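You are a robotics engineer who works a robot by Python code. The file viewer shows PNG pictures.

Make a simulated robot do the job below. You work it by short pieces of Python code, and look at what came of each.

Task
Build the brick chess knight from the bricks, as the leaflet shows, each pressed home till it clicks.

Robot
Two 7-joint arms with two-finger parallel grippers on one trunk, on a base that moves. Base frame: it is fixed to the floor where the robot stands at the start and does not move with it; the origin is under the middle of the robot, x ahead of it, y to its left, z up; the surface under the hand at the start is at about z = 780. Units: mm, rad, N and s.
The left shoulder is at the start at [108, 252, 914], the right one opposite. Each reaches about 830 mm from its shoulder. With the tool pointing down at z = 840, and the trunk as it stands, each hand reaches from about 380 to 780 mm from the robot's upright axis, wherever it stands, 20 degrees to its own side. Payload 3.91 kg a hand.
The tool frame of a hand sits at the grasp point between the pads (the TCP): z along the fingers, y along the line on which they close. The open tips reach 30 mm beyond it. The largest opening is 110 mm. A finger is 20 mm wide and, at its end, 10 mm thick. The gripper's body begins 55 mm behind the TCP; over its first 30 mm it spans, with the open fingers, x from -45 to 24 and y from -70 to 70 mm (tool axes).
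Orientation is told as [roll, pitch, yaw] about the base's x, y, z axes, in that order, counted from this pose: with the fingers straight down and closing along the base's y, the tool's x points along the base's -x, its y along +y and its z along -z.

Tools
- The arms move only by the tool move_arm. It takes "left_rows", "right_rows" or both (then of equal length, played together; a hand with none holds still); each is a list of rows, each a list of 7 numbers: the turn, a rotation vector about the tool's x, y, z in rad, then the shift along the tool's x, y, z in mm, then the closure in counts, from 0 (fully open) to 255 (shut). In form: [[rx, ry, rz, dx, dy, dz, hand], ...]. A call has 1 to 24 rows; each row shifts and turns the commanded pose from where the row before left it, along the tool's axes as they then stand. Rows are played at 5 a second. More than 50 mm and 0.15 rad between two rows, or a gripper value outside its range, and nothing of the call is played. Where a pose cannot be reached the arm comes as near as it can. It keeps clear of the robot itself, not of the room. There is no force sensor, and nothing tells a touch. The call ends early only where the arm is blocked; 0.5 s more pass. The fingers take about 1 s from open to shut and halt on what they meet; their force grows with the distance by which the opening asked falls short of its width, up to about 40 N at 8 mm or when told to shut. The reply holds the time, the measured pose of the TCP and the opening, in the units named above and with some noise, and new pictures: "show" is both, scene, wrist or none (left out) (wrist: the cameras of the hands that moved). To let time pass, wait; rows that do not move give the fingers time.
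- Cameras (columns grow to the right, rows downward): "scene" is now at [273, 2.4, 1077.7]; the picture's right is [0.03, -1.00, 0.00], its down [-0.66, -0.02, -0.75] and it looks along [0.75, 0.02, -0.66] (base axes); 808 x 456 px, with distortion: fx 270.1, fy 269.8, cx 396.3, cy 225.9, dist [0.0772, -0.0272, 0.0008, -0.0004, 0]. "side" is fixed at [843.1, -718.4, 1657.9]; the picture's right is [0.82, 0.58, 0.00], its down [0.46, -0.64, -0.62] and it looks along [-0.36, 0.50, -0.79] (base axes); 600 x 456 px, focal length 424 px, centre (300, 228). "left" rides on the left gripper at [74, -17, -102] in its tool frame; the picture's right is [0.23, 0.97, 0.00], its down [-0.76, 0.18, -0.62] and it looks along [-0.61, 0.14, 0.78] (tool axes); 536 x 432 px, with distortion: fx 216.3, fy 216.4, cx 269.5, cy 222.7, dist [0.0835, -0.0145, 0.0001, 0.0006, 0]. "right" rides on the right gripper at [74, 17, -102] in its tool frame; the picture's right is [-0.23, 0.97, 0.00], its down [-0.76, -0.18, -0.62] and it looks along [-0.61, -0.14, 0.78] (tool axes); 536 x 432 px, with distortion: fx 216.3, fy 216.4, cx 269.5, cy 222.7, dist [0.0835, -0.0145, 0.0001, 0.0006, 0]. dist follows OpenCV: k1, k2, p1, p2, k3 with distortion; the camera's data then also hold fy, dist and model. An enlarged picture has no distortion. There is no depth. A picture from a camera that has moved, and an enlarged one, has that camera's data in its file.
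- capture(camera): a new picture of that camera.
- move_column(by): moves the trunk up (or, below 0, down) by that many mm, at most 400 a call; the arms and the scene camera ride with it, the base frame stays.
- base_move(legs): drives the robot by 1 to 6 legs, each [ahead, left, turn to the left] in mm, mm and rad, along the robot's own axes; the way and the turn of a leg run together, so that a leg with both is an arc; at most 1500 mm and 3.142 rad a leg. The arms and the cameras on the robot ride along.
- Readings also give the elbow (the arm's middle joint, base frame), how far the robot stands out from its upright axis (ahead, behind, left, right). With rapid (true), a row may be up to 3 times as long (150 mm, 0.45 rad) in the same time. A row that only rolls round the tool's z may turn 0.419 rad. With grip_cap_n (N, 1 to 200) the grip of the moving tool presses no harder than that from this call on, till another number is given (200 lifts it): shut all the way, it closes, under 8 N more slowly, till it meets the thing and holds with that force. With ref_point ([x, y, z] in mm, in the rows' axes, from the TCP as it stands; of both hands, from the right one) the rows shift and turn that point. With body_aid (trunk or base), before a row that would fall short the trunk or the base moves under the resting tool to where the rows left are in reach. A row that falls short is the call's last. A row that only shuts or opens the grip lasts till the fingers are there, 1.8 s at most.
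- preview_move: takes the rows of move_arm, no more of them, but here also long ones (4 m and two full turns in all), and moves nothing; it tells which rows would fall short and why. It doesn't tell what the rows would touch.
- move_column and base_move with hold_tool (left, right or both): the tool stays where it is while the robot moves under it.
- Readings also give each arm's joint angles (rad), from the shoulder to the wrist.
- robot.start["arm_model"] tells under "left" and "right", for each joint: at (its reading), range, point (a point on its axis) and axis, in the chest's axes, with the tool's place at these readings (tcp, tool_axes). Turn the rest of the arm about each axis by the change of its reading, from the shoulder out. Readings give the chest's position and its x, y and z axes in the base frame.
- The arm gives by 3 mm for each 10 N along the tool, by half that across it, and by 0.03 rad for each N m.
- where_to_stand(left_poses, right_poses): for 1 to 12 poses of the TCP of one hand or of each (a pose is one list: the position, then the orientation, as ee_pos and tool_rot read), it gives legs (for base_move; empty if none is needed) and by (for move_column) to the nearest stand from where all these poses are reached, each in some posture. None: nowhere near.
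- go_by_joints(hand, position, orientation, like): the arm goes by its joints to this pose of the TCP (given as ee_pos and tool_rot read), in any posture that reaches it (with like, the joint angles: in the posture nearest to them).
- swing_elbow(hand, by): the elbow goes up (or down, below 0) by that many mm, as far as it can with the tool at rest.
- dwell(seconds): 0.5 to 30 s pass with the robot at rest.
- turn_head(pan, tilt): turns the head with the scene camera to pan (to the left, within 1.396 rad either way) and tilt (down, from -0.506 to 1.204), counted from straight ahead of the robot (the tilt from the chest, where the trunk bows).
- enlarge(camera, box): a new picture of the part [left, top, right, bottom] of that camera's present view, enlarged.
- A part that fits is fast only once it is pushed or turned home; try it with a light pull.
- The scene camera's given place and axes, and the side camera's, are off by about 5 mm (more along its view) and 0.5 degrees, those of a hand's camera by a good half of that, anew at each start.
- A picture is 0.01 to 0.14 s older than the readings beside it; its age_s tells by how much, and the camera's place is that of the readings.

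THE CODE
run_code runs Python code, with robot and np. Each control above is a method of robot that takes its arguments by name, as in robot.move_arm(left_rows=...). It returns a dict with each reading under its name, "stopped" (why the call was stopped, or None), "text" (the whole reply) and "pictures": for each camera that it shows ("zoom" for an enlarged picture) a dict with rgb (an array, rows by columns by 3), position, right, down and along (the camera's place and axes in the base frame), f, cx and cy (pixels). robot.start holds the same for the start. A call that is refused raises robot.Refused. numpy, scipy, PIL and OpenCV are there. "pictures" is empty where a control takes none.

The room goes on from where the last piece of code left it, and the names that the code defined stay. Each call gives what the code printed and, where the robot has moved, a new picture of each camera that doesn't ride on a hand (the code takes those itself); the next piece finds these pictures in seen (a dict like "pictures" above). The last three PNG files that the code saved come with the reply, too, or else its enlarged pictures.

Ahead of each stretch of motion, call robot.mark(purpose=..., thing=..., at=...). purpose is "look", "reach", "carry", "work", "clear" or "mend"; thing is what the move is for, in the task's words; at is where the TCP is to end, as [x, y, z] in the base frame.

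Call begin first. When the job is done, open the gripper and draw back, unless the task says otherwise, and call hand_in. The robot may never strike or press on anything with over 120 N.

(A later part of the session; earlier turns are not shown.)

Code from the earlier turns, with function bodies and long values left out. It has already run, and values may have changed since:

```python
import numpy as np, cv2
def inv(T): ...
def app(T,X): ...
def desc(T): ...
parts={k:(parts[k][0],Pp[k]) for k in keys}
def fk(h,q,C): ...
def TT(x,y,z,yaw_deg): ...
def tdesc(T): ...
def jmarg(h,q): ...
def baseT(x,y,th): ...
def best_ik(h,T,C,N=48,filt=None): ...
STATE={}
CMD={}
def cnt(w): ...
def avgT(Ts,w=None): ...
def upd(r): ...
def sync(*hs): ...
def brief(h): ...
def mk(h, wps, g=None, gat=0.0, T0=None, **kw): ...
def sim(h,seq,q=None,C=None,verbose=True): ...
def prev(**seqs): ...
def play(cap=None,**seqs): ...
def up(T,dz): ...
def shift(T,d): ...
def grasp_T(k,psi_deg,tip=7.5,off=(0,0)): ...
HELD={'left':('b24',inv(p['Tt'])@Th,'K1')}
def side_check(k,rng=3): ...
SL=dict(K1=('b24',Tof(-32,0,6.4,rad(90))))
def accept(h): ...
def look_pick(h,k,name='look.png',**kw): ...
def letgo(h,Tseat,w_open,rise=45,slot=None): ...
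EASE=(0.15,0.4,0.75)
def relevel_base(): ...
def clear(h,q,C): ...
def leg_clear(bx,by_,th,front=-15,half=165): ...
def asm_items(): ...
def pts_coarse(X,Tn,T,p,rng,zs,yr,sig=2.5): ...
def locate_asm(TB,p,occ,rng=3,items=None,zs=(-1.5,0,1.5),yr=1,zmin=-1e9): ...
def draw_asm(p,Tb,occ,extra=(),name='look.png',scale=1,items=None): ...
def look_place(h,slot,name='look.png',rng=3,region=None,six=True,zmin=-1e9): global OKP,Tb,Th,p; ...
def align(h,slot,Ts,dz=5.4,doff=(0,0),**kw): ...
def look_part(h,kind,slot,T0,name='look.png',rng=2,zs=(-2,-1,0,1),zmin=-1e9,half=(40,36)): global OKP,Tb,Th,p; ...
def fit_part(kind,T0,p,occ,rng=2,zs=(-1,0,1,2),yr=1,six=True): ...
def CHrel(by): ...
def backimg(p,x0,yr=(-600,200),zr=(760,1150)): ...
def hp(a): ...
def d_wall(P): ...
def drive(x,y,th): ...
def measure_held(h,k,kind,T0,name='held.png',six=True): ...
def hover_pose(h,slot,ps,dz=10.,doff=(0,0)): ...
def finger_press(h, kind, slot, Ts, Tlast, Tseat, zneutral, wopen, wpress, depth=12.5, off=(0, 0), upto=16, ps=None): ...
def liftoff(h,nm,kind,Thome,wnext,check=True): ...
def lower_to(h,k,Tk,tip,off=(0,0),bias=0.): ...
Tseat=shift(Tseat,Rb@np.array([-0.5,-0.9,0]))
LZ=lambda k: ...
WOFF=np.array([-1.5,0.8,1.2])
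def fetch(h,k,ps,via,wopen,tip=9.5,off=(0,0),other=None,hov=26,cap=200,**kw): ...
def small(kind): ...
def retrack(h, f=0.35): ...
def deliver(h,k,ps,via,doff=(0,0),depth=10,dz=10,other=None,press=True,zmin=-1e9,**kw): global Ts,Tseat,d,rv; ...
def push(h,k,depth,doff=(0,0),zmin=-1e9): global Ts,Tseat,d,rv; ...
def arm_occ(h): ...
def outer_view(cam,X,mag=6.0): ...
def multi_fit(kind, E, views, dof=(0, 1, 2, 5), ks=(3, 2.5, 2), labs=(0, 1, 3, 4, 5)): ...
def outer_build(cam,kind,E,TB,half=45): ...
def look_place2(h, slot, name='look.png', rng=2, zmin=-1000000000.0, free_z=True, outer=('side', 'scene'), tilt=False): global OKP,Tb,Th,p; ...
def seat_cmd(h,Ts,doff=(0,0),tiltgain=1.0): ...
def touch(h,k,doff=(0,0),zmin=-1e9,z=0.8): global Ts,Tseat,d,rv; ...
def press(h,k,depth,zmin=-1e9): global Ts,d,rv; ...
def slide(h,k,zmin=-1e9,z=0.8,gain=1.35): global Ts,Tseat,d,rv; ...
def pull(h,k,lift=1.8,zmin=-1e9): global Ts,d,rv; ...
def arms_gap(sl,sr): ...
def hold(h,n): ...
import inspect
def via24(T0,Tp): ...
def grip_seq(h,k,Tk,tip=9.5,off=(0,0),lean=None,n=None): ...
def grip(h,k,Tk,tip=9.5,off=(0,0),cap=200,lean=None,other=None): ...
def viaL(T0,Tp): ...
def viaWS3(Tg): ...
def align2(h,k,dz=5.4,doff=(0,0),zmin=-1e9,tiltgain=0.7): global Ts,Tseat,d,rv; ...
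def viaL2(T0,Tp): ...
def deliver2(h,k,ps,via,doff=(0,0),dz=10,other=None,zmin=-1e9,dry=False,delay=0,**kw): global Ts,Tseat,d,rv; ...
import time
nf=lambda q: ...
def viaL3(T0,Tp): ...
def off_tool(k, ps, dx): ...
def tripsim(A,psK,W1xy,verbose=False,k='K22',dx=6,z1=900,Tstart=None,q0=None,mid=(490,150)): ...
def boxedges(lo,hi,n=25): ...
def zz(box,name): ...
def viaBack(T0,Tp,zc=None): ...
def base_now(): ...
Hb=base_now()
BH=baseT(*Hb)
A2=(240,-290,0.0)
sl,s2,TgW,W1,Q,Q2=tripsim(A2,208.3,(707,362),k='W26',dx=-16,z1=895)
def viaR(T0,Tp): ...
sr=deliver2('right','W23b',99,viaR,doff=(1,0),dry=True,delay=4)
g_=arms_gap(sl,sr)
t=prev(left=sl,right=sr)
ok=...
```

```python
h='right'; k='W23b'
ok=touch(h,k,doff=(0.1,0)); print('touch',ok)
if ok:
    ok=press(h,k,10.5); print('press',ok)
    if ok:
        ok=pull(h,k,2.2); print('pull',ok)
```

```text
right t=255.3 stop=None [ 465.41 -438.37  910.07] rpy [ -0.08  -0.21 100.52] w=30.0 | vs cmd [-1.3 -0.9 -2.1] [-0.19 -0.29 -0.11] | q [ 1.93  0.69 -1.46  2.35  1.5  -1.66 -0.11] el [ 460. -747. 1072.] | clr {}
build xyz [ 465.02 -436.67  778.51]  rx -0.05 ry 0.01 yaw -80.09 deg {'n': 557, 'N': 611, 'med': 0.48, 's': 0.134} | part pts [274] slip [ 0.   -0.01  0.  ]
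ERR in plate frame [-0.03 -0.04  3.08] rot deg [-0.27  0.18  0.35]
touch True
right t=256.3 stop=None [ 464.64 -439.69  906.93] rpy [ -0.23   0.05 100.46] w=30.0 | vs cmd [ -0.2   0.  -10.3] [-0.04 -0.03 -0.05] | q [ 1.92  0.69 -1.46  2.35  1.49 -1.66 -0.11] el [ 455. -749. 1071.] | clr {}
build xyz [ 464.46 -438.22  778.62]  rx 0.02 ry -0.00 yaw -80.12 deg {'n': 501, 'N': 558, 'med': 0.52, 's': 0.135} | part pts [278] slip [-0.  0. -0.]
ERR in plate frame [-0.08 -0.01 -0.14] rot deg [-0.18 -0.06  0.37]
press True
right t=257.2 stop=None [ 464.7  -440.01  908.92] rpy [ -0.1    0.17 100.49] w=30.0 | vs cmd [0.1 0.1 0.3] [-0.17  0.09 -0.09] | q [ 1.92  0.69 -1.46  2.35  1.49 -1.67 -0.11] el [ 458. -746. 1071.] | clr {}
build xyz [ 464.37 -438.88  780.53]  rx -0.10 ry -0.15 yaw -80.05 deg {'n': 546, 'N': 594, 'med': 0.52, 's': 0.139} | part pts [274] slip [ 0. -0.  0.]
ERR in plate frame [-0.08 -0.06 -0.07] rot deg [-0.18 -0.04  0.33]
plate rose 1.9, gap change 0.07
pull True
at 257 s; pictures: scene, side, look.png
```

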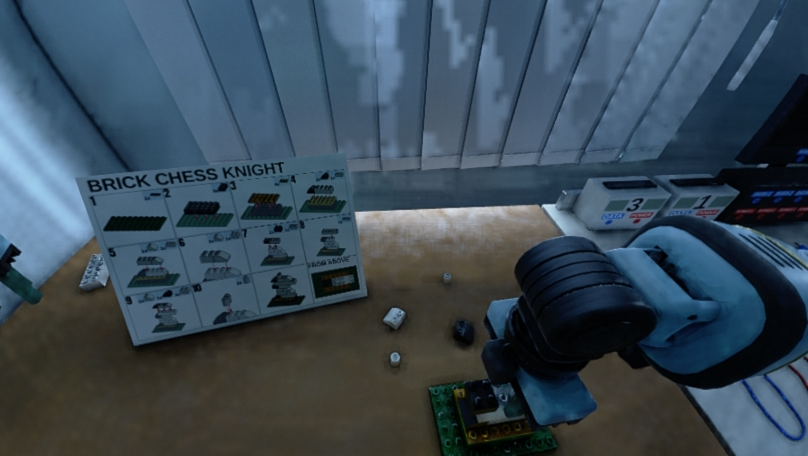

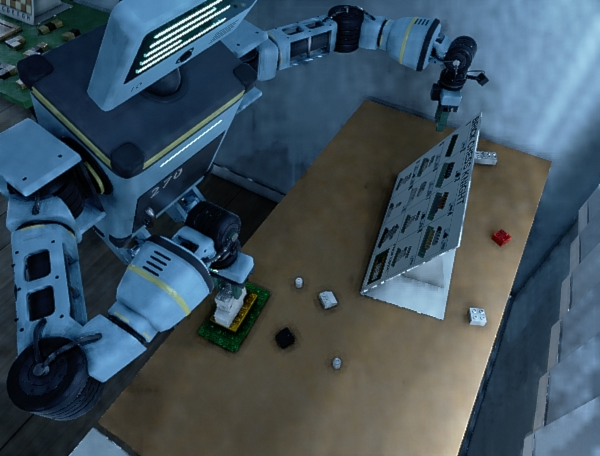

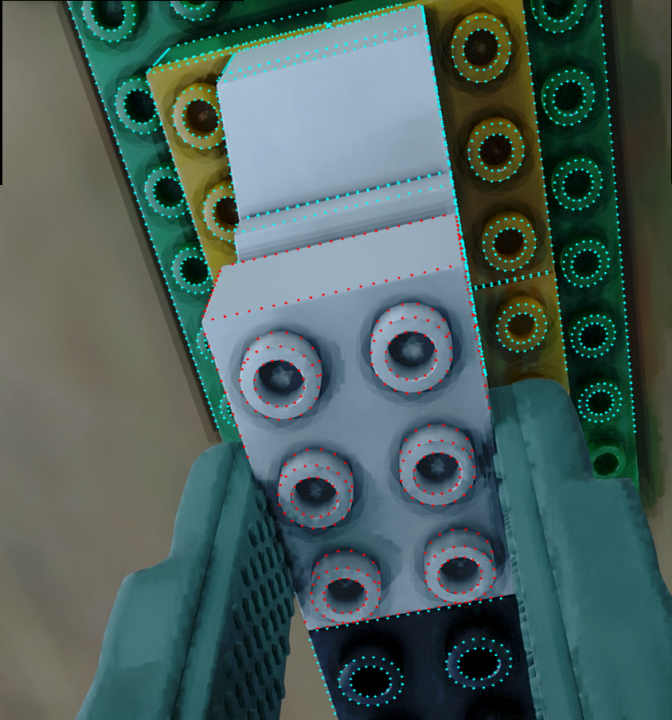

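```python
accept('right'); letgo('right',Tseat,44,rise=38); relevel_base()
side_check('W26')
THING='white 2x6 brick'
robot.mark(purpose='reach',thing=THING,at=[float(v) for v in np.round(TgW[:3,3])])
def drive(x,y,th):
    b=base_now(); B0=baseT(*b); D=inv(B0)@baseT(x,y,th); t_=th-b[2]
    if abs(t_)<0.006: t_=0.0
    V=np.eye(2) if abs(t_)<1e-4 else np.array([[np.sin(t_),-(1-np.cos(t_))],[1-np.cos(t_),np.sin(t_)]])/t_
    a,l=np.linalg.solve(V,D[:2,3])
    r=robot.base_move(legs=[[float(a),float(l),float(t_)]]); upd(r); print('base',r['robot x, y, heading'],np.round(base_now(),3),r['stopped'],'t',r['t'])
    sync()
    for h_ in('left','right'): brief(h_)
    return r
r=drive(*A2)
offW=off_tool('W26',208.3,-16); TgW=shift(grasp_T('W26',208.3,tip=9.5,off=offW),WOFF)
offS=(-6.0,0); TgS=shift(grasp_T('KS2',247,tip=9.5,off=offS),WOFF)
T0=CMD['right']; M=avgT([T0,TgS],[0.5,0.5]); M=TT(*M[:3,3],175); M[2,3]=895
sr=mk('right',[M,up(TgS,26)],g=cnt(46),rad=40,ease=EASE); sim('right',sr+[(TgS,0)])
sl=mk('left',[up(TgW,26)],ease=EASE,n=8); sim('left',sl+[(TgW,0)]); t=prev(left=sl,right=sr); print(len(sl),len(sr),tdesc(CMD['left']),tdesc(TgW))
```

```text
right t=259.0 stop=None [ 465.3  -439.86  945.52] rpy [ -0.11   0.18 100.47] w=44.4 | vs cmd [ 0.1 -0.5 -0.6] [-0.16  0.1  -0.06] | q [ 2.    0.68 -1.4   2.35  1.61 -1.7  -0.09] el [ 463. -743. 1096.] | clr {'self': 64}
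side W26 xyz [728.41 372.78 777.  ]  rx 0.00 ry 0.00 yaw 28.28 deg {'n': 548, 'N': 783, 'med': 0.43, 'g': {}, 's': 0.159} moved [0.2 0.3 0. ]
base [238.4, -289.0, -0.001] [ 239.   -289.46   -0.  ] None t 260.8
left t=260.8 stop=None [707.18 360.96 895.94] rpy [  -0.16    0.22 -151.96] w=46.3 | vs cmd [0. 0. 0.] [0. 0. 0.] | q [ 1.88  1.35 -1.4   1.19 -1.61  1.54  0.33] el [ 409.  282. 1096.] | clr {'wall': 70}
right t=260.8 stop=None [ 585.37 -423.35  945.58] rpy [ -0.14   0.18 100.51] w=44.4 | vs cmd [0. 0. 0.] [0. 0. 0.] | q [ 2.    0.68 -1.4   2.35  1.61 -1.7  -0.09] el [ 583. -728. 1094.] | clr {'self': 64}
 sim right rows 24 err 0.0 jm 0.16 {'leaf': 144, 'wall': 364, 'table': 175, 'self': 65} q [ 1.84  0.67 -1.69  2.26  1.26 -1.49 -2.71] el [ 577. -726. 1043.]
 sim left rows 9 err 0.0 jm 0.48 {'leaf': 92, 'wall': 66, 'table': 176, 'self': 330} q [ 1.74  1.28 -1.45  1.08 -1.56  1.35  0.28] el [ 426.  273. 1075.]
 preview: every row is in reach
8 23 [707.18 360.96 895.94] rpy [  -0.16    0.22 -151.96] [712.6  365.73 817.7 ] rpy [   0.     0.  -151.7]
at 261 s; pictures: scene, side, 1185_zoom.png
```

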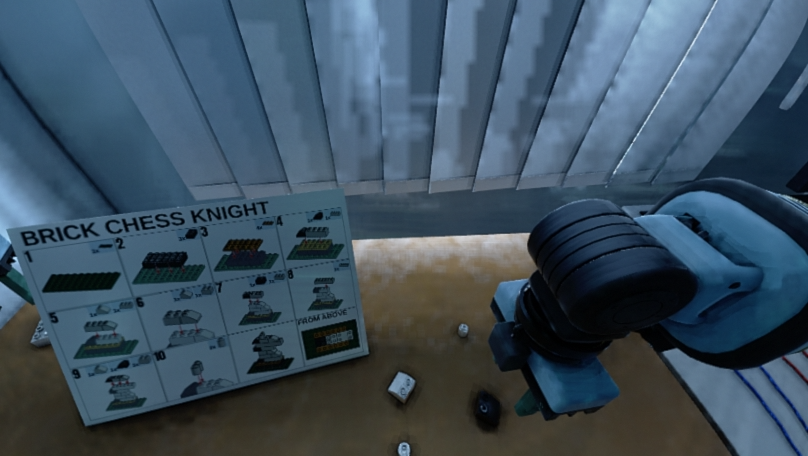

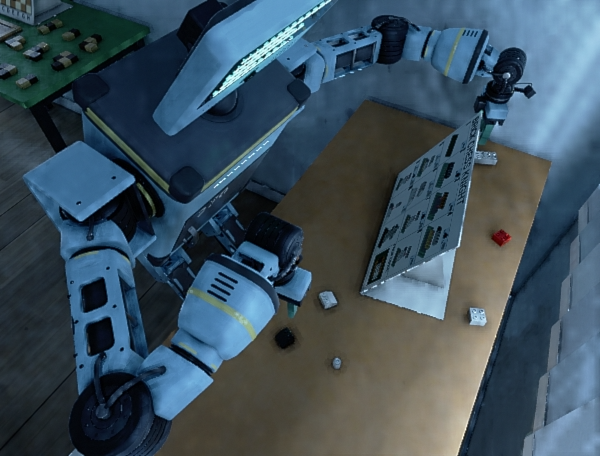

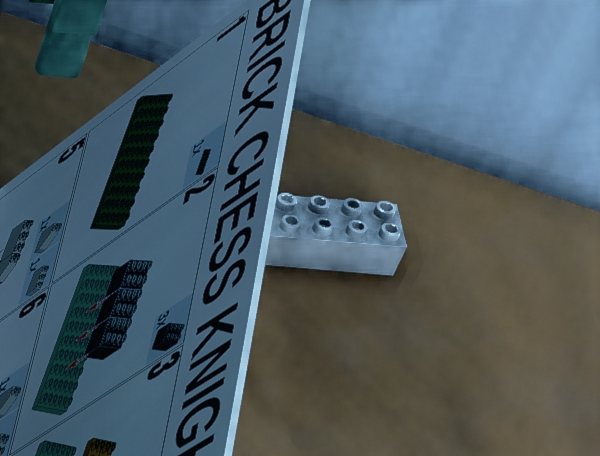

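```python
r=play(left=sl,right=sr)
TkL,pL=look_pick('left','W26',name='lookL.png'); print(pL['ok'])
TkR,pR=look_pick('right','KS2',name='lookR.png'); print(pR['ok'])
```

```text
left t=265.8 stop=None [712.42 364.8  843.06] rpy [  -0.18    0.15 -151.95] w=46.3 | vs cmd [-0.6  0.7  0.6] [0.18 0.15 0.25] | q [ 1.77  1.31 -1.42  1.11 -1.58  1.41  0.29] el [ 422.  279. 1082.] | clr {'wall': 66}
right t=265.8 stop=None [ 594.87 -420.07  843.37] rpy [  -0.1    -0.06 -112.86] w=46.3 | vs cmd [-0.2  0.   0.3] [ 0.1  -0.06 -0.14] | q [ 1.87  0.68 -1.64  2.28  1.33 -1.53 -2.7 ] el [ 578. -729. 1057.] | clr {}
W26 xyz [725.52 372.07 777.65]  rx 0.00 ry 0.00 yaw 28.35 deg {'n': 731, 'N': 802, 'med': 0.37, 's': 0.185} | moved [-2.7 -0.4  0.6]
True
KS2 xyz [ 593.99 -425.15  779.71]  rx 0.00 ry 0.00 yaw -112.68 deg {'n': 219, 'N': 259, 'med': 0.41, 's': 0.089} | moved [-0.1  1.1  2.7]
True
at 266 s; pictures: scene, side, lookL.png, lookR.png
```

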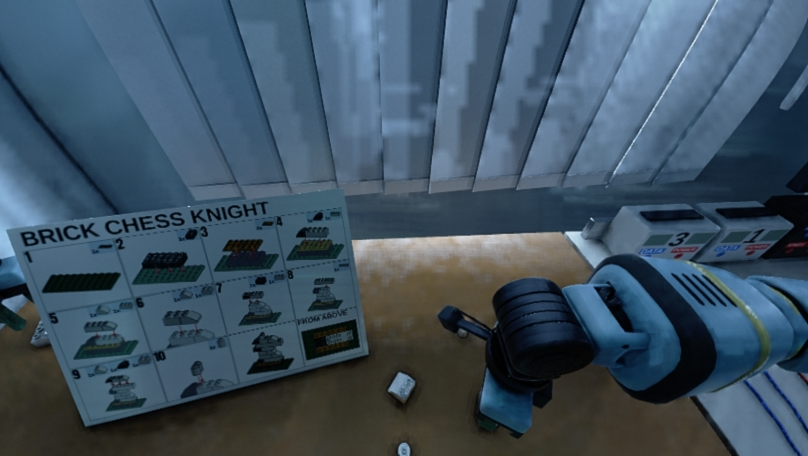

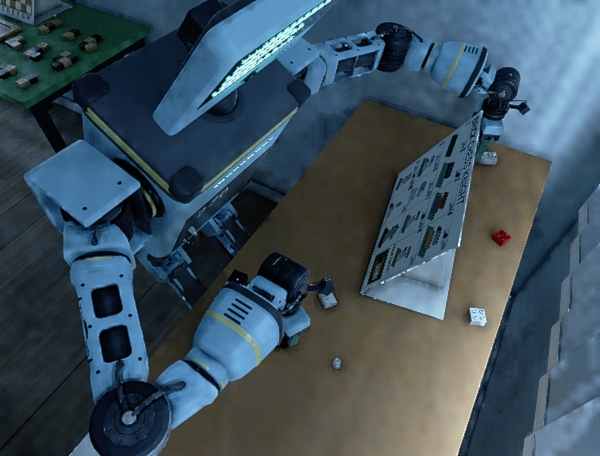

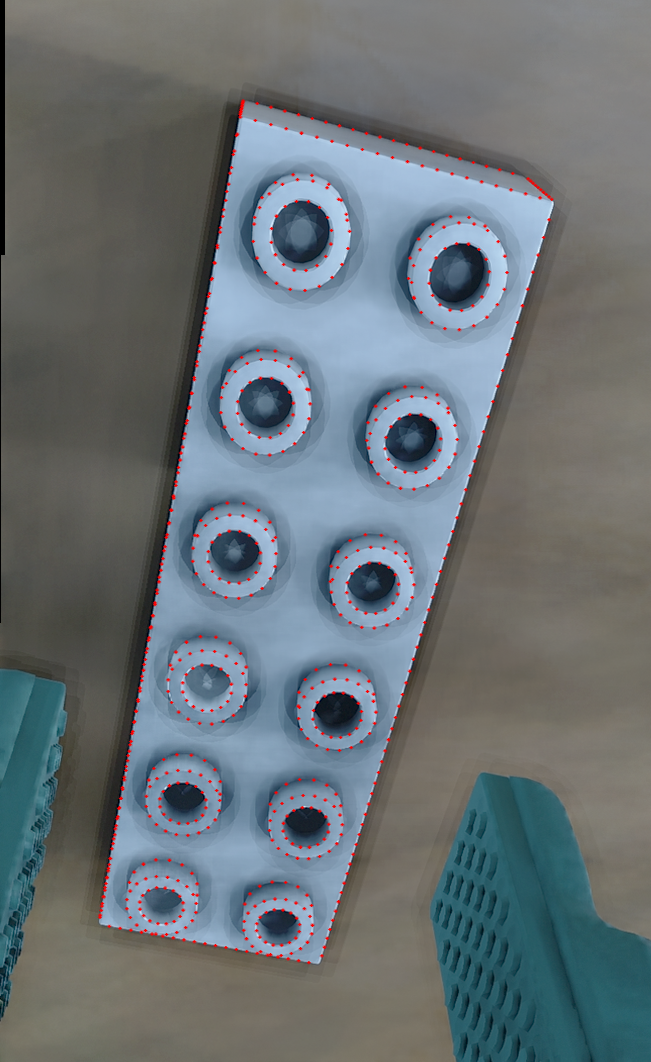

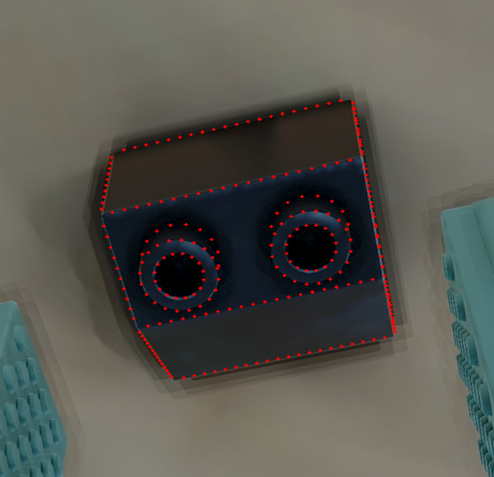

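```python
def toz(T,p,z):
    c=np.array(p['position']); T=T.copy(); m=T[:3,3]+[0,0,12]; ray=m-c; T[:3,3]+=ray*(z-T[2,3])/ray[2]; return T
TkR2=toz(TkR,pR,778.5); print(desc(TkR2))
sl=grip_seq('left','W26',TkL,tip=9.3,off=off_tool('W26',208.3,-16),n=4); sr=grip_seq('right','KS2',TkR2,tip=9.2,off=(-6.5,0),n=4)
sim('left',sl); sim('right',sr)
robot.mark(purpose='reach',thing='white 2x6 brick and black slope brick',at=[float(v) for v in np.round(sl[-1][0][:3,3])])
r=play(left=sl,right=sr)
parts['W26']=('b26',TkL); parts['KS2']=('slope',TkR2)
print(measure_held('left','W26','b26',TkL,name='heldL.png',six=True),app(inv(HELD['left'][1]),[0,0,30]))
print(measure_held('right','KS2','slope',TkR2,name='heldR.png',six=False),app(inv(HELD['right'][1]),[0,0,30]))
```

```text
xyz [ 593.64 -425.67  778.5 ]  rx 0.00 ry 0.00 yaw -112.68 deg
 sim left rows 5 err 0.0 jm 0.60 {'leaf': 93, 'wall': 66, 'table': 176, 'self': 330} q [ 1.73  1.29 -1.43  1.08 -1.56  1.35  0.29] el [ 425.  273. 1074.]
 sim right rows 5 err 0.0 jm 0.24 {'leaf': 143, 'wall': 398, 'table': 175, 'self': 138} q [ 1.83  0.67 -1.68  2.25  1.26 -1.49 -2.71] el [ 576. -726. 1041.]
left t=267.6 stop=None [710.28 365.08 816.02] rpy [   0.22   -0.07 -151.4 ] w=30.5 | vs cmd [-1.3 -0.5  1.2] [-0.04  0.08 -0.  ] | q [ 1.72  1.29 -1.43  1.08 -1.56  1.35  0.28] el [ 422.  274. 1071.] | clr {'wall': 65}
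right t=267.6 stop=None [ 595.06 -421.08  817.66] rpy [   0.28    0.02 -112.95] w=30.1 | vs cmd [-1.9 -0.5  0.2] [-0.18 -0.03  0.13] | q [ 1.84  0.67 -1.7   2.26  1.25 -1.48 -2.71] el [ 579. -726. 1048.] | clr {}
held {'n': 368, 'N': 432, 'med': 0.31, 's': 0.186} in tool xyz [-16.42   0.03 -38.34]  rx 0.45 ry 0.05 yaw 179.73 deg
True [[-16.43   0.02   8.33]]
held {'n': 108, 'N': 179, 'med': 0.41, 's': 0.096} in tool xyz [  5.8    0.05 -38.7 ]  rx -0.28 ry -0.02 yaw -0.25 deg
True [[-5.8  -0.12  8.7 ]]
at 268 s; pictures: scene, side, heldL.png, heldR.png
```

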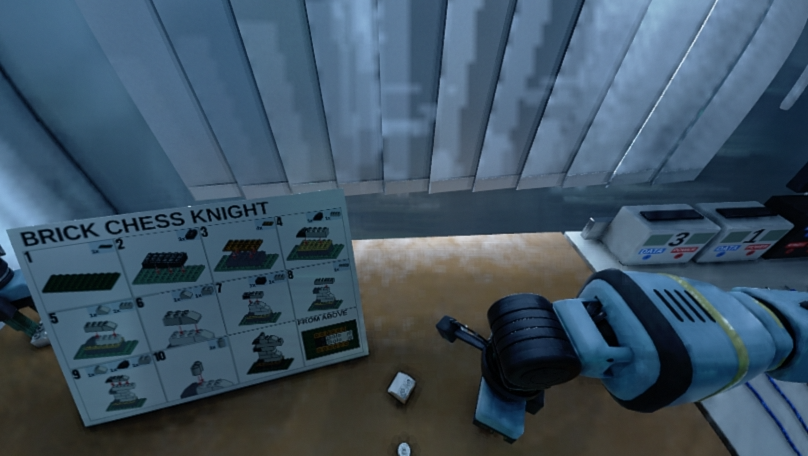

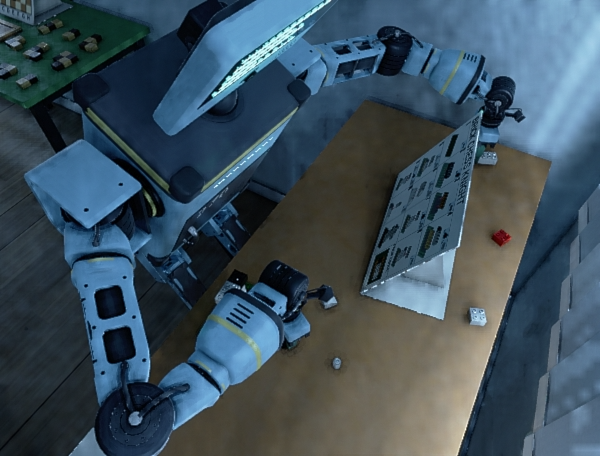

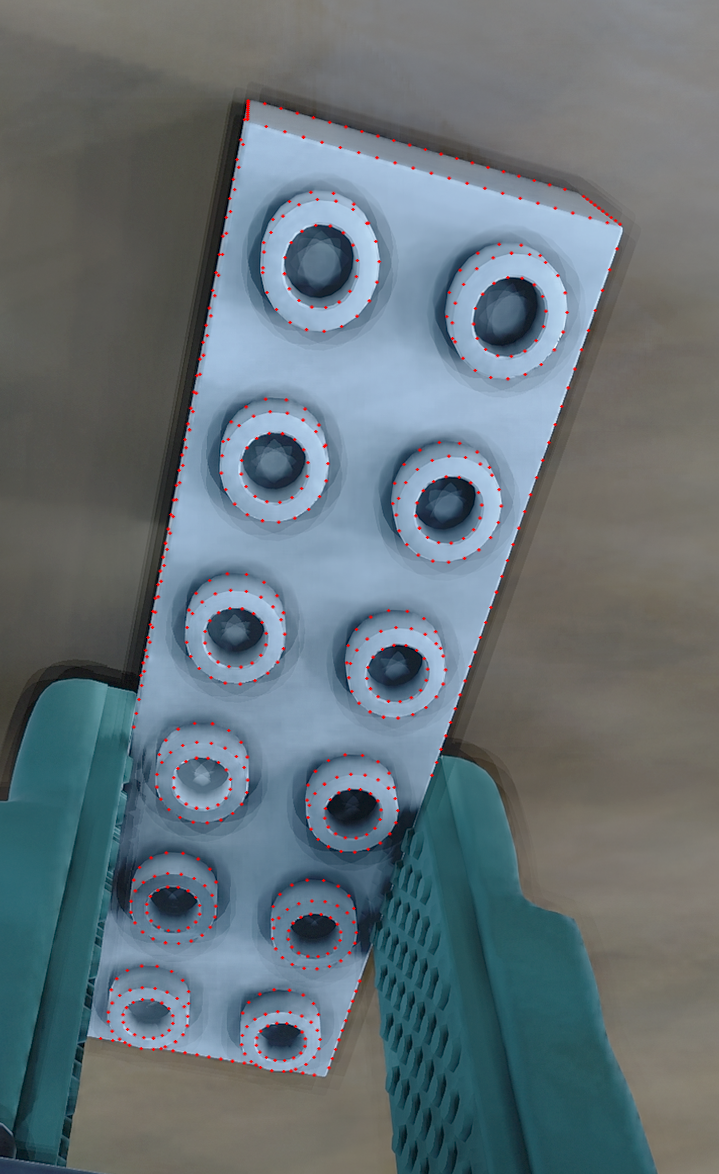

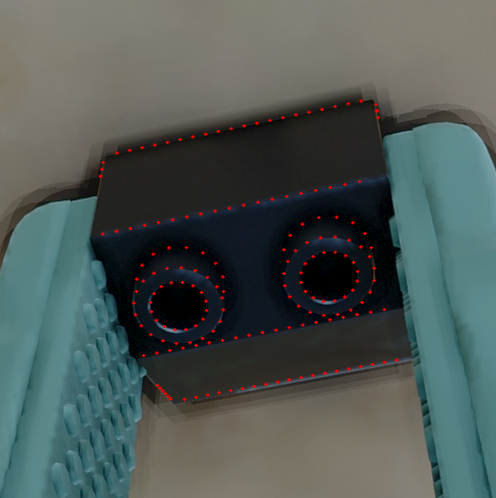

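```python
TB=parts['BASE'][1]; b=base_now()
for hx in(119,100,85):
    C=baseT(hx,-307,0)@inv(baseT(*b))@STATE['C']; out=[]
    for h,q0 in(('left',np.array([2.,-0.08,-1.44,1.77,-1.61,1.73,0.46])),('right',np.array([2.,0.68,-1.4,2.35,1.61,-1.7,-0.09]))):
        for (x,z,ps) in((0,962,99.7),(0,990,99.7),(-8,1010,9.7),(-8,1010,189.7)):
            T=TT(*app(TB,[x,0,0])[0][:2],z,ps); T0=fk(h,q0,C)[0]; Q=sim(h,mk(h,[T],T0=T0),q=q0.copy(),C=C,verbose=False)
            out.append('%s z%d ps%d self %d jm %.2f'%(h[0],z,ps,min(clear(h,q,C)['self'] for q in Q),min(jmarg(h,q).min() for q in Q)))
    print(hx,out)
```

```text
119 ['l z962 ps99 self 51 jm 0.24', 'l z990 ps99 self 33 jm 0.23', 'l z1010 ps9 self 23 jm 0.20', 'l z1010 ps189 self 23 jm 0.21', 'r z962 ps99 self 52 jm 0.17', 'r z990 ps99 self 34 jm 0.17', 'r z1010 ps9 self 23 jm 0.16', 'r z1010 ps189 self 23 jm 0.16']
100 ['l z962 ps99 self 64 jm 0.25', 'l z990 ps99 self 50 jm 0.24', 'l z1010 ps9 self 41 jm 0.21', 'l z1010 ps189 self 41 jm 0.21', 'r z962 ps99 self 64 jm 0.20', 'r z990 ps99 self 50 jm 0.18', 'r z1010 ps9 self 41 jm 0.17', 'r z1010 ps189 self 41 jm 0.17']
85 ['l z962 ps99 self 66 jm 0.25', 'l z990 ps99 self 60 jm 0.24', 'l z1010 ps9 self 53 jm 0.21', 'l z1010 ps189 self 53 jm 0.21', 'r z962 ps99 self 66 jm 0.19', 'r z990 ps99 self 61 jm 0.19', 'r z1010 ps9 self 53 jm 0.17', 'r z1010 ps189 self 53 jm 0.17']
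at 268 s; pictures: none, as the robot has not moved
```

```python
HOME=(96,-307,0.0); b=base_now()
T0=CMD['left']; sl=mk('left',[shift(T0,[-2,-4,88])],ease=EASE,v=25); Ql=sim('left',sl)
T0=CMD['right']; W2=TT(640,-505,958,205)
sr=mk('right',[TT(*shift(T0,[3,-3,50])[:3,3],243),W2],rad=30,ease=EASE); Qr=sim('right',sr); t=prev(left=sl,right=sr); print(len(sl),len(sr))
mn=999
for f in np.linspace(0,1,4):
    bb=np.array(b)*(1-f)+np.array(HOME)*f; C=baseT(*bb)@inv(baseT(*b))@STATE['C']; cl=clear('left',Ql[-1],C); cr=clear('right',Qr[-1],C); mn=min(mn,*cl.values(),*cr.values())
    print(np.round(bb,2),{k:int(v) for k,v in cl.items()},{k:int(v) for k,v in cr.items()},np.round(fk('right',Qr[-1],C)[0][:3,3]))
if mn>35 and 'every row' in t:
    THING='white 2x6 brick'
    robot.mark(purpose='carry',thing=THING,at=[float(v) for v in np.round(hover_pose('left',SL['W26'][1],99,dz=0)[:3,3])])
    r=play(left=sl,right=sr)
    if not r['stopped']: r=drive(*HOME)
```

```text
sim left rows 7 err 0.0 jm 0.44 {'leaf': 93, 'wall': 66, 'table': 179, 'self': 331} q [ 1.88  1.34 -1.37  1.17 -1.61  1.57  0.33] el [ 412.  280. 1098.]
 sim right rows 10 err 0.0 jm 0.22 {'leaf': 145, 'wall': 327, 'table': 181, 'self': 112} q [ 2.09  0.93 -1.46  2.23  1.65 -1.66 -2.28] el [ 529. -791. 1117.]
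 preview: every row is in reach
7 10
[ 239.1  -289.36   -0.  ] {'leaf': 96, 'wall': 70, 'table': 256, 'self': 336} {'leaf': 266, 'wall': 327, 'table': 278, 'self': 115} [ 640. -505.  958.]
[ 191.4  -295.24   -0.  ] {'leaf': 86, 'wall': 71, 'table': 256, 'self': 336} {'leaf': 285, 'wall': 375, 'table': 278, 'self': 115} [ 592. -511.  958.]
[ 143.7  -301.12   -0.  ] {'leaf': 89, 'wall': 73, 'table': 256, 'self': 336} {'leaf': 307, 'wall': 423, 'table': 280, 'self': 115} [ 545. -516.  958.]
[  96. -307.    0.] {'leaf': 105, 'wall': 74, 'table': 256, 'self': 336} {'leaf': 320, 'wall': 471, 'table': 280, 'self': 115} [ 497. -522.  958.]
left t=269.9 stop=None [708.62 360.78 904.88] rpy [   0.26   -0.08 -151.45] w=30.5 | vs cmd [-1.1 -0.   0.3] [-0.08  0.07  0.05] | q [ 1.87  1.35 -1.34  1.18 -1.62  1.58  0.33] el [ 410.  279. 1100.] | clr {'wall': 71}
right t=269.9 stop=None [ 640.64 -505.77  958.14] rpy [  -0.14    0.03 -154.82] w=30.1 | vs cmd [ 0.3  1.  -0.1] [ 0.14  0.03 -0.18] | q [ 2.09  0.93 -1.46  2.23  1.66 -1.66 -2.29] el [ 527. -792. 1117.] | clr {}
base [91.5, -306.0, -0.004] [  94.8  -303.36   -0.  ] None t 271.6
left t=271.6 stop=None [564.58 345.85 905.29] rpy [   0.08   -0.21 -151.47] w=30.5 | vs cmd [0. 0. 0.] [0. 0. 0.] | q [ 1.87  1.34 -1.34  1.17 -1.62  1.58  0.33] el [ 268.  262. 1096.] | clr {'wall': 72}
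right t=271.6 stop=None [ 496.03 -520.72  958.62] rpy [  -0.13    0.12 -154.82] w=30.1 | vs cmd [0. 0. 0.] [0. 0. 0.] | q [ 2.09  0.93 -1.46  2.23  1.66 -1.66 -2.29] el [ 383. -807. 1117.] | clr {}
at 272 s; pictures: scene, side
```

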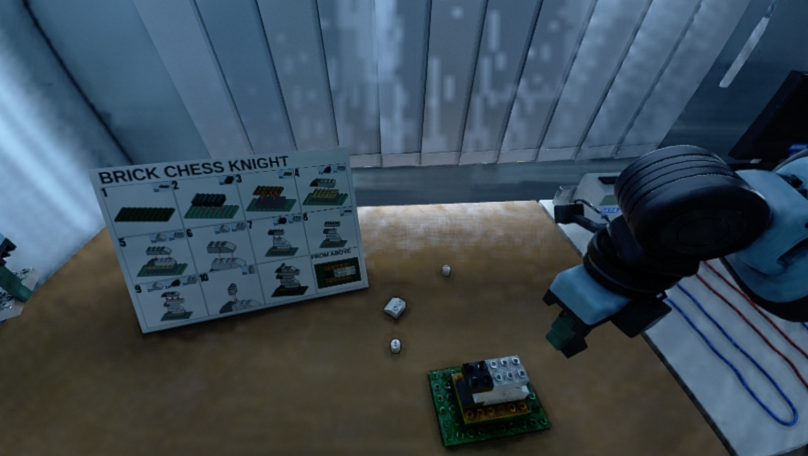

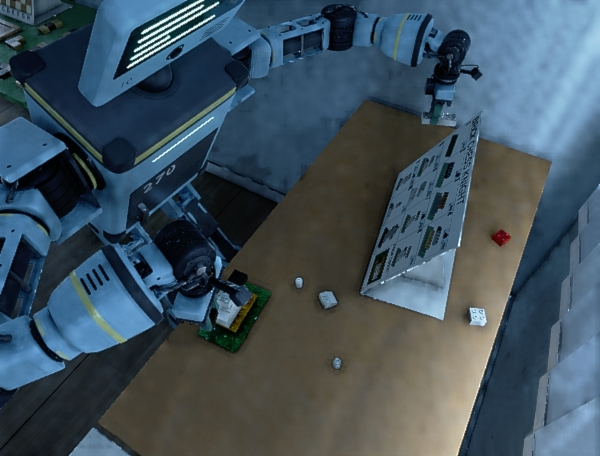

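```python
def viaBack2(T0,Tp,zc=None):
    zc=zc or Tp[2,3]+24
    M3=avgT([T0,Tp],[0.97,0.03]); M3[:3,3]=[520,310,T0[2,3]+3]
    M2=avgT([T0,Tp],[0.8,0.2]); M2[:3,3]=[478,150,T0[2,3]*0.7+zc*0.3]
    M=avgT([T0,Tp],[0.25,0.75]); M[:3,3]=[472,-190,zc-4]
    B=Tp.copy(); B[2,3]=zc
    return [M3,M2,M,B]
PARK=TT(545,-655,975,103)
sr=mk('right',[PARK],ease=EASE,v=25)
sl=deliver2('left','W26',99,viaBack2,dry=True); g_=arms_gap(sl,sr); t=prev(left=sl,right=sr)
if g_>40 and 'every row' in t:
    ok=deliver2('left','W26',99,viaBack2,other={'right':sr}); print(ok)
```

```text
sim left rows 25 err 0.0 jm 0.20 {'leaf': 90, 'wall': 77, 'table': 251, 'self': 72} q [ 2.01 -0.15 -1.46  1.59 -1.63  1.69  0.35] el [ 488. -132. 1090.]
[(560, 342, 906), (546, 331, 907), (525, 307, 909), (509, 268, 912), (498, 227, 915), (488, 186, 919), (481, 144, 922), (478, 116, 925), (477, 84, 928), (476, 50, 932), (476, 16, 935), (475, -18, 939), (474, -53, 942), (474, -87, 945), (473, -121, 949), (473, -155, 952), (472, -186, 954), (471, -229, 956), (470, -271, 957), (468, -314, 958), (467, -356, 958), (466, -399, 959), (465, -430, 955), (465, -438, 942), (465, -438, 936)]
 sim left rows 25 err 0.0 jm 0.20 {'leaf': 90, 'wall': 77, 'table': 251, 'self': 72} q [ 2.01 -0.15 -1.46  1.59 -1.63  1.69  0.35] el [ 488. -132. 1090.]
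 sim right rows 17 err 0.0 jm 0.29 {'leaf': 323, 'wall': 457, 'table': 279, 'self': 116} q [ 2.14  1.19 -1.47  1.99  1.66 -1.7  -0.99] el [ 313. -854. 1122.]
 arms gap 80
 preview: every row is in reach
 sim left rows 25 err 0.0 jm 0.20 {'leaf': 90, 'wall': 77, 'table': 251, 'self': 72} q [ 2.01 -0.15 -1.46  1.59 -1.63  1.69  0.35] el [ 488. -132. 1090.]
left t=277.5 stop=None [ 465.09 -438.92  937.08] rpy [  0.59   0.16 100.21] w=30.5 | vs cmd [ 0.6 -0.4 -1.4] [-0.14  0.11  0.02] | q [ 1.99 -0.15 -1.45  1.6  -1.64  1.7   0.35] el [ 489. -132. 1088.] | clr {}
right t=277.5 stop=None [ 545.67 -656.51  974.48] rpy [  0.21  -0.03 102.85] w=30.0 | vs cmd [ 1.6 -0.3  0.5] [-0.21 -0.04  0.15] | q [ 2.13  1.19 -1.47  1.99  1.65 -1.7  -0.99] el [ 314. -856. 1121.] | clr {}
build xyz [ 464.81 -438.08  779.38]  rx -0.06 ry 0.08 yaw -80.03 deg {'n': 657, 'N': 699, 'med': 0.4, 's': 0.138} | part pts [544, 289, 175] slip [-0.03  0.09 -0.07]
ERR in plate frame [ 1.22 -0.26 10.66] rot deg [-0.08 -0.19 -0.13]
left t=278.2 stop=None [ 465.9  -437.11  931.53] rpy [  0.57   0.15 100.29] w=30.5 | vs cmd [-0.1 -1.2 -0.8] [-0.13  0.19  0.06] | q [ 1.99 -0.14 -1.46  1.61 -1.65  1.69  0.35] el [ 488. -133. 1086.] | clr {}
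build xyz [ 465.58 -438.56  778.82]  rx -0.04 ry 0.01 yaw -79.98 deg {'n': 673, 'N': 721, 'med': 0.4, 's': 0.137} | part pts [513] slip [ 0.02 -0.07  0.  ]
ERR in plate frame [-0.89  0.18  5.64] rot deg [-0.09 -0.11  0.02]
True
at 278 s; pictures: scene, side, look.png
```

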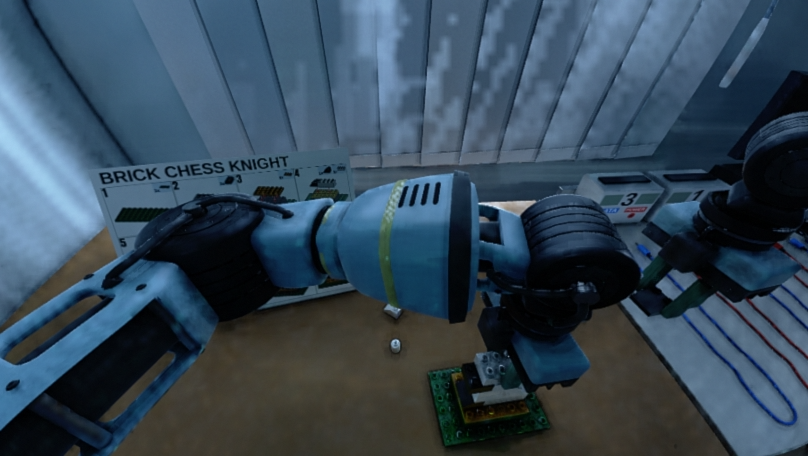

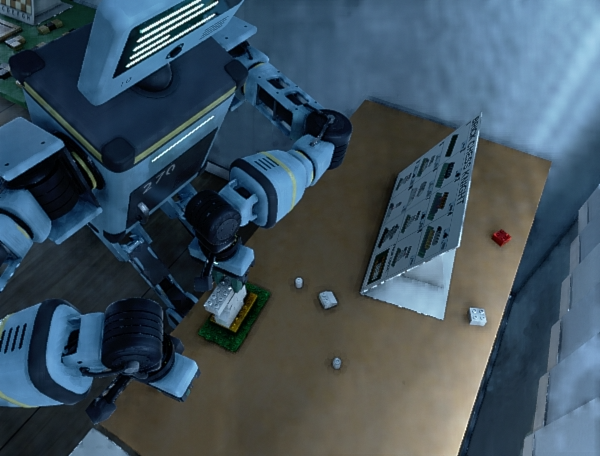

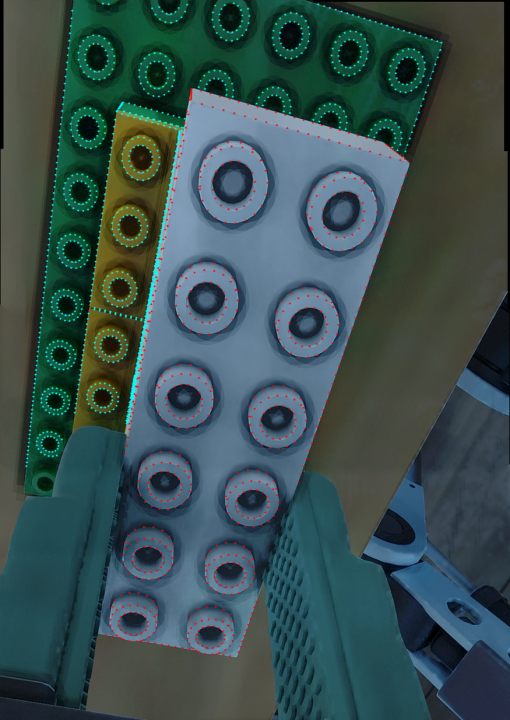

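```python
h='left'; k='W26'
ok=touch(h,k); print('touch',ok)
```

```text
left t=279.2 stop=None [ 464.98 -438.02  929.64] rpy [  0.58   0.16 100.27] w=30.5 | vs cmd [-0.2 -0.3 -3.7] [-0.17  0.24  0.07] | q [ 1.98 -0.14 -1.46  1.6  -1.65  1.69  0.35] el [ 489. -131. 1082.] | clr {}
build xyz [ 464.73 -438.46  779.2 ]  rx -0.03 ry 0.03 yaw -80.08 deg {'n': 685, 'N': 703, 'med': 0.33, 's': 0.17} | part pts [533] slip [ 0.    0.03 -0.  ]
ERR in plate frame [0.07 0.01 3.38] rot deg [-0.1  -0.14  0.07]
touch True
at 279 s; pictures: scene, side, look.png
```

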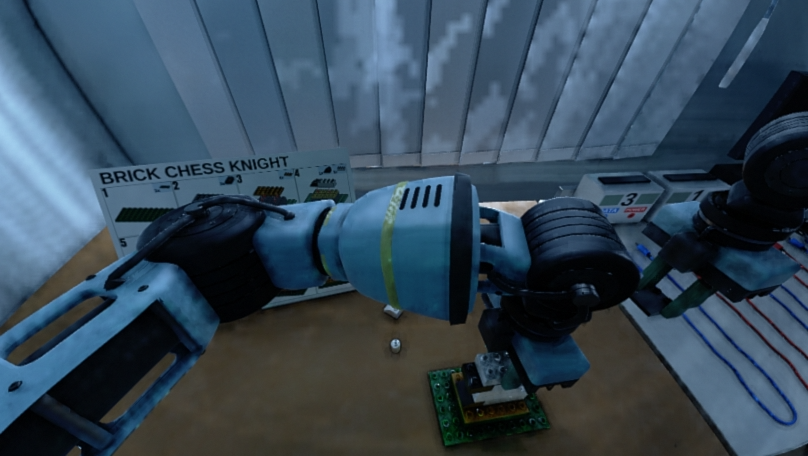

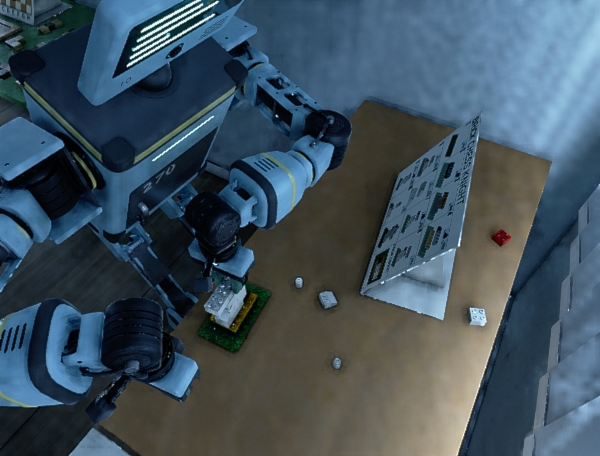

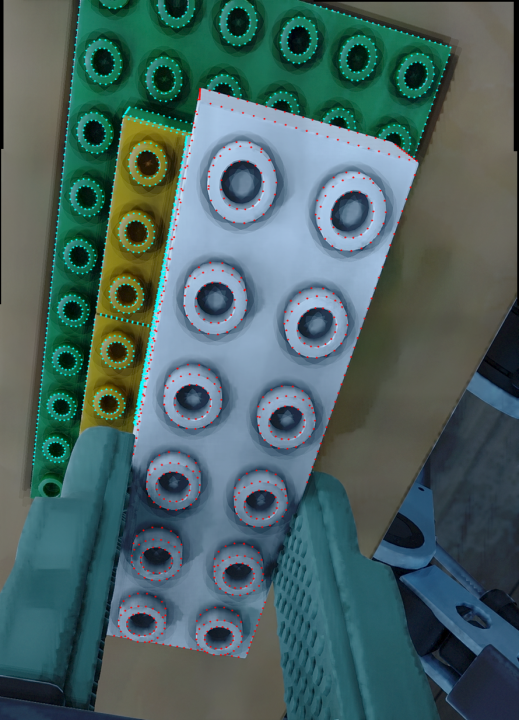

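```python
ok=press(h,k,14); print('press',ok)
if ok:
    ok=pull(h,k,2.6); print('pull',ok)
```

```text
left t=280.4 stop=None [ 465.4  -437.55  925.41] rpy [  0.25  -0.08 100.32] w=30.5 | vs cmd [ -0.7  -0.7 -14.3] [0.15 0.01 0.01] | q [ 1.98 -0.15 -1.47  1.59 -1.66  1.68  0.35] el [ 490. -130. 1080.] | clr {}
build xyz [ 465.4  -437.8   778.61]  rx -0.04 ry -0.01 yaw -80.05 deg {'n': 653, 'N': 700, 'med': 0.41, 's': 0.138} | part pts [505] slip [-0.01 -0.03  0.  ]
ERR in plate frame [ 0.13 -0.1  -0.33] rot deg [0.23 0.14 0.14]
press True
left t=281.3 stop=None [ 466.13 -438.41  927.07] rpy [  0.38  -0.16 100.46] w=30.5 | vs cmd [ 0.4 -1.4  0.3] [ 0.02 -0.07 -0.13] | q [ 1.98 -0.14 -1.47  1.6  -1.66  1.69  0.35] el [ 487. -130. 1083.] | clr {}
build xyz [ 465.86 -438.53  780.15]  rx -0.06 ry 0.08 yaw -79.90 deg {'n': 659, 'N': 704, 'med': 0.41, 's': 0.14} | part pts [504] slip [ 0.01 -0.    0.  ]
ERR in plate frame [ 0.08  0.01 -0.21] rot deg [0.13 0.13 0.13]
plate rose 1.5, gap change 0.12
pull True
at 281 s; pictures: scene, side, look.png
```

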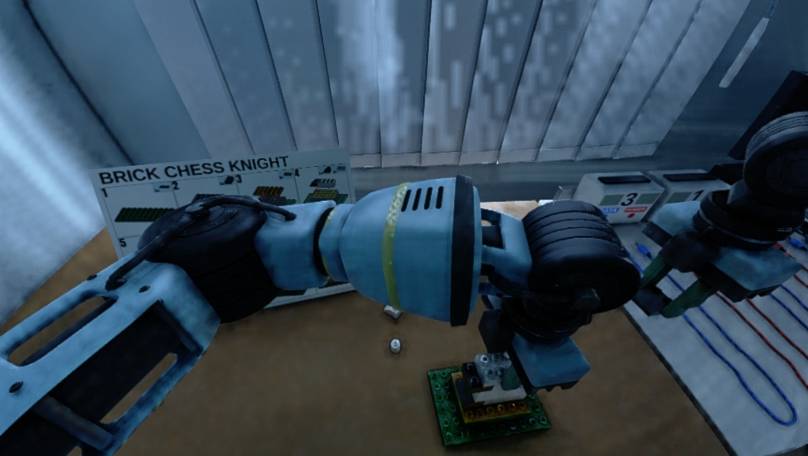

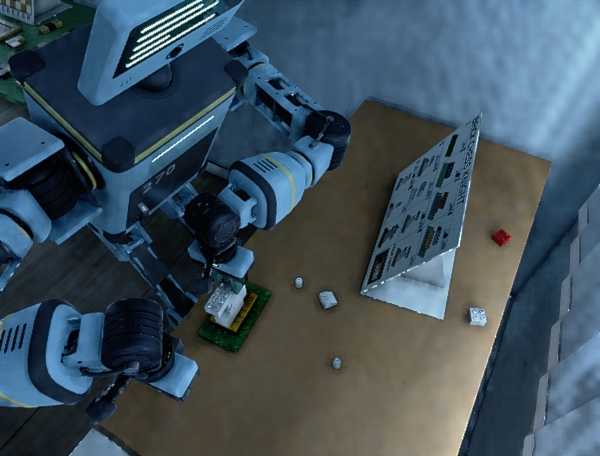

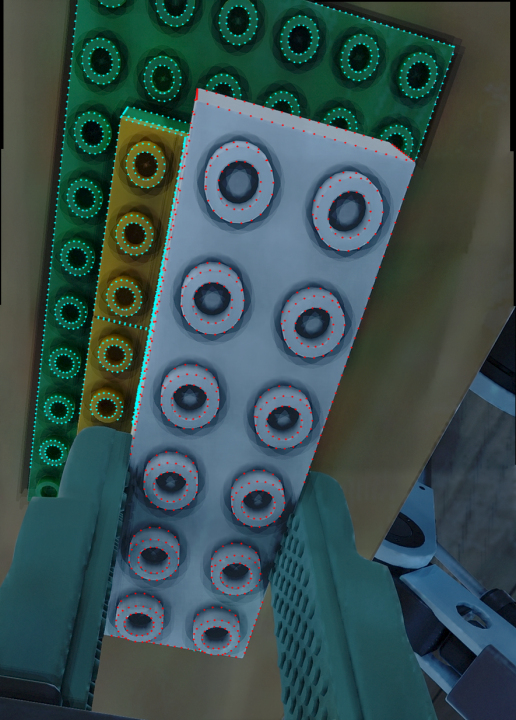

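```python
accept('left'); letgo('left',Tseat,44,rise=36); relevel_base()
side_check('W22b')
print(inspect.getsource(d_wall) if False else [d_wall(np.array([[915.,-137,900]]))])
t0=time.time(); b=base_now(); CHB2=inv(baseT(*b))@STATE['C']; print(CHB2)
res=[]
for h,bys,ths in(('left',(-420,-340,-260,-180),(-0.26,0,0.2)),('right',(-300,-200,-100),(-0.2,0,0.26))):
  for by in bys:
    for th in ths:
        bx=max(x for x in range(150,380,10) if leg_clear(x,by,th)>=40)
        C=baseT(bx,by,th)@CHB2; row=[]
        for ps in(209.6,119.6):
            s,q,c=best_ik(h,shift(grasp_T('W22b',ps,tip=9.5),WOFF),C,N=36); row.append((round(float(s),2),None if q is None else np.round(q[[2,3]],2).tolist()))
        print(h,bx,by,th,row)
print(time.time()-t0)
```

```text
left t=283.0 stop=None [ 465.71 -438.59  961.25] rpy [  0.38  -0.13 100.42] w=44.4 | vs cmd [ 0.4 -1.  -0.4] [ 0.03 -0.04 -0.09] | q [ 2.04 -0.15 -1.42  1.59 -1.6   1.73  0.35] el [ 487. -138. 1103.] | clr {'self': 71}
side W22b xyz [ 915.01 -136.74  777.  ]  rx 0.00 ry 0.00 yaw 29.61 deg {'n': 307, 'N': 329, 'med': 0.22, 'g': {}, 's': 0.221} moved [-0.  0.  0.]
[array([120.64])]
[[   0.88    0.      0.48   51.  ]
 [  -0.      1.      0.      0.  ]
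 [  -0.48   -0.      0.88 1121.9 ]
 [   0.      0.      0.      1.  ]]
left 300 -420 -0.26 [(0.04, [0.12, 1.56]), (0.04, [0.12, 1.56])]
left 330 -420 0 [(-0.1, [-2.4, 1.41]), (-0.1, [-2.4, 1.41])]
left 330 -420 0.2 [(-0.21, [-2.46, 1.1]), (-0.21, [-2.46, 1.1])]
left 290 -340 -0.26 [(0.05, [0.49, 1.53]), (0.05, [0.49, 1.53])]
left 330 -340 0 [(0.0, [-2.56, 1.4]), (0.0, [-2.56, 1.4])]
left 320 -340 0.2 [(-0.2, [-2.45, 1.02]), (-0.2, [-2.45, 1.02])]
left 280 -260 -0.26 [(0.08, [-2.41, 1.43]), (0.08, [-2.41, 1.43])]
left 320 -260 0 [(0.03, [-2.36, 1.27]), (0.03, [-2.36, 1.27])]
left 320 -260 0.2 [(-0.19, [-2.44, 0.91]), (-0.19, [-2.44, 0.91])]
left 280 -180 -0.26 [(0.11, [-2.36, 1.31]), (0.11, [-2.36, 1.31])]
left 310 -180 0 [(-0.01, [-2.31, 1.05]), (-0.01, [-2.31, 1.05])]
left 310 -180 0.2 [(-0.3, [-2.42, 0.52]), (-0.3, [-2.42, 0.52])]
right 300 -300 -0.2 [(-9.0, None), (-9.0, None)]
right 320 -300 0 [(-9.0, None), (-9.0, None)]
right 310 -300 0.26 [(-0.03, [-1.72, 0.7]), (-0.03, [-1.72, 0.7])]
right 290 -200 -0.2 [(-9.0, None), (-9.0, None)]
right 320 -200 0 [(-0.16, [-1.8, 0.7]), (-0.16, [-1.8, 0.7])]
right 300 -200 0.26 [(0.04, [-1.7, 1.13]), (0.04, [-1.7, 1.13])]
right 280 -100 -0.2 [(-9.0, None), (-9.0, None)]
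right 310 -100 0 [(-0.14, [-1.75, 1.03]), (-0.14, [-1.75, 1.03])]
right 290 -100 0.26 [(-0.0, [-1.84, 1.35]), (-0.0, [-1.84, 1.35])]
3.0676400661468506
at 283 s; pictures: scene, side, 1285_zoom.png
```

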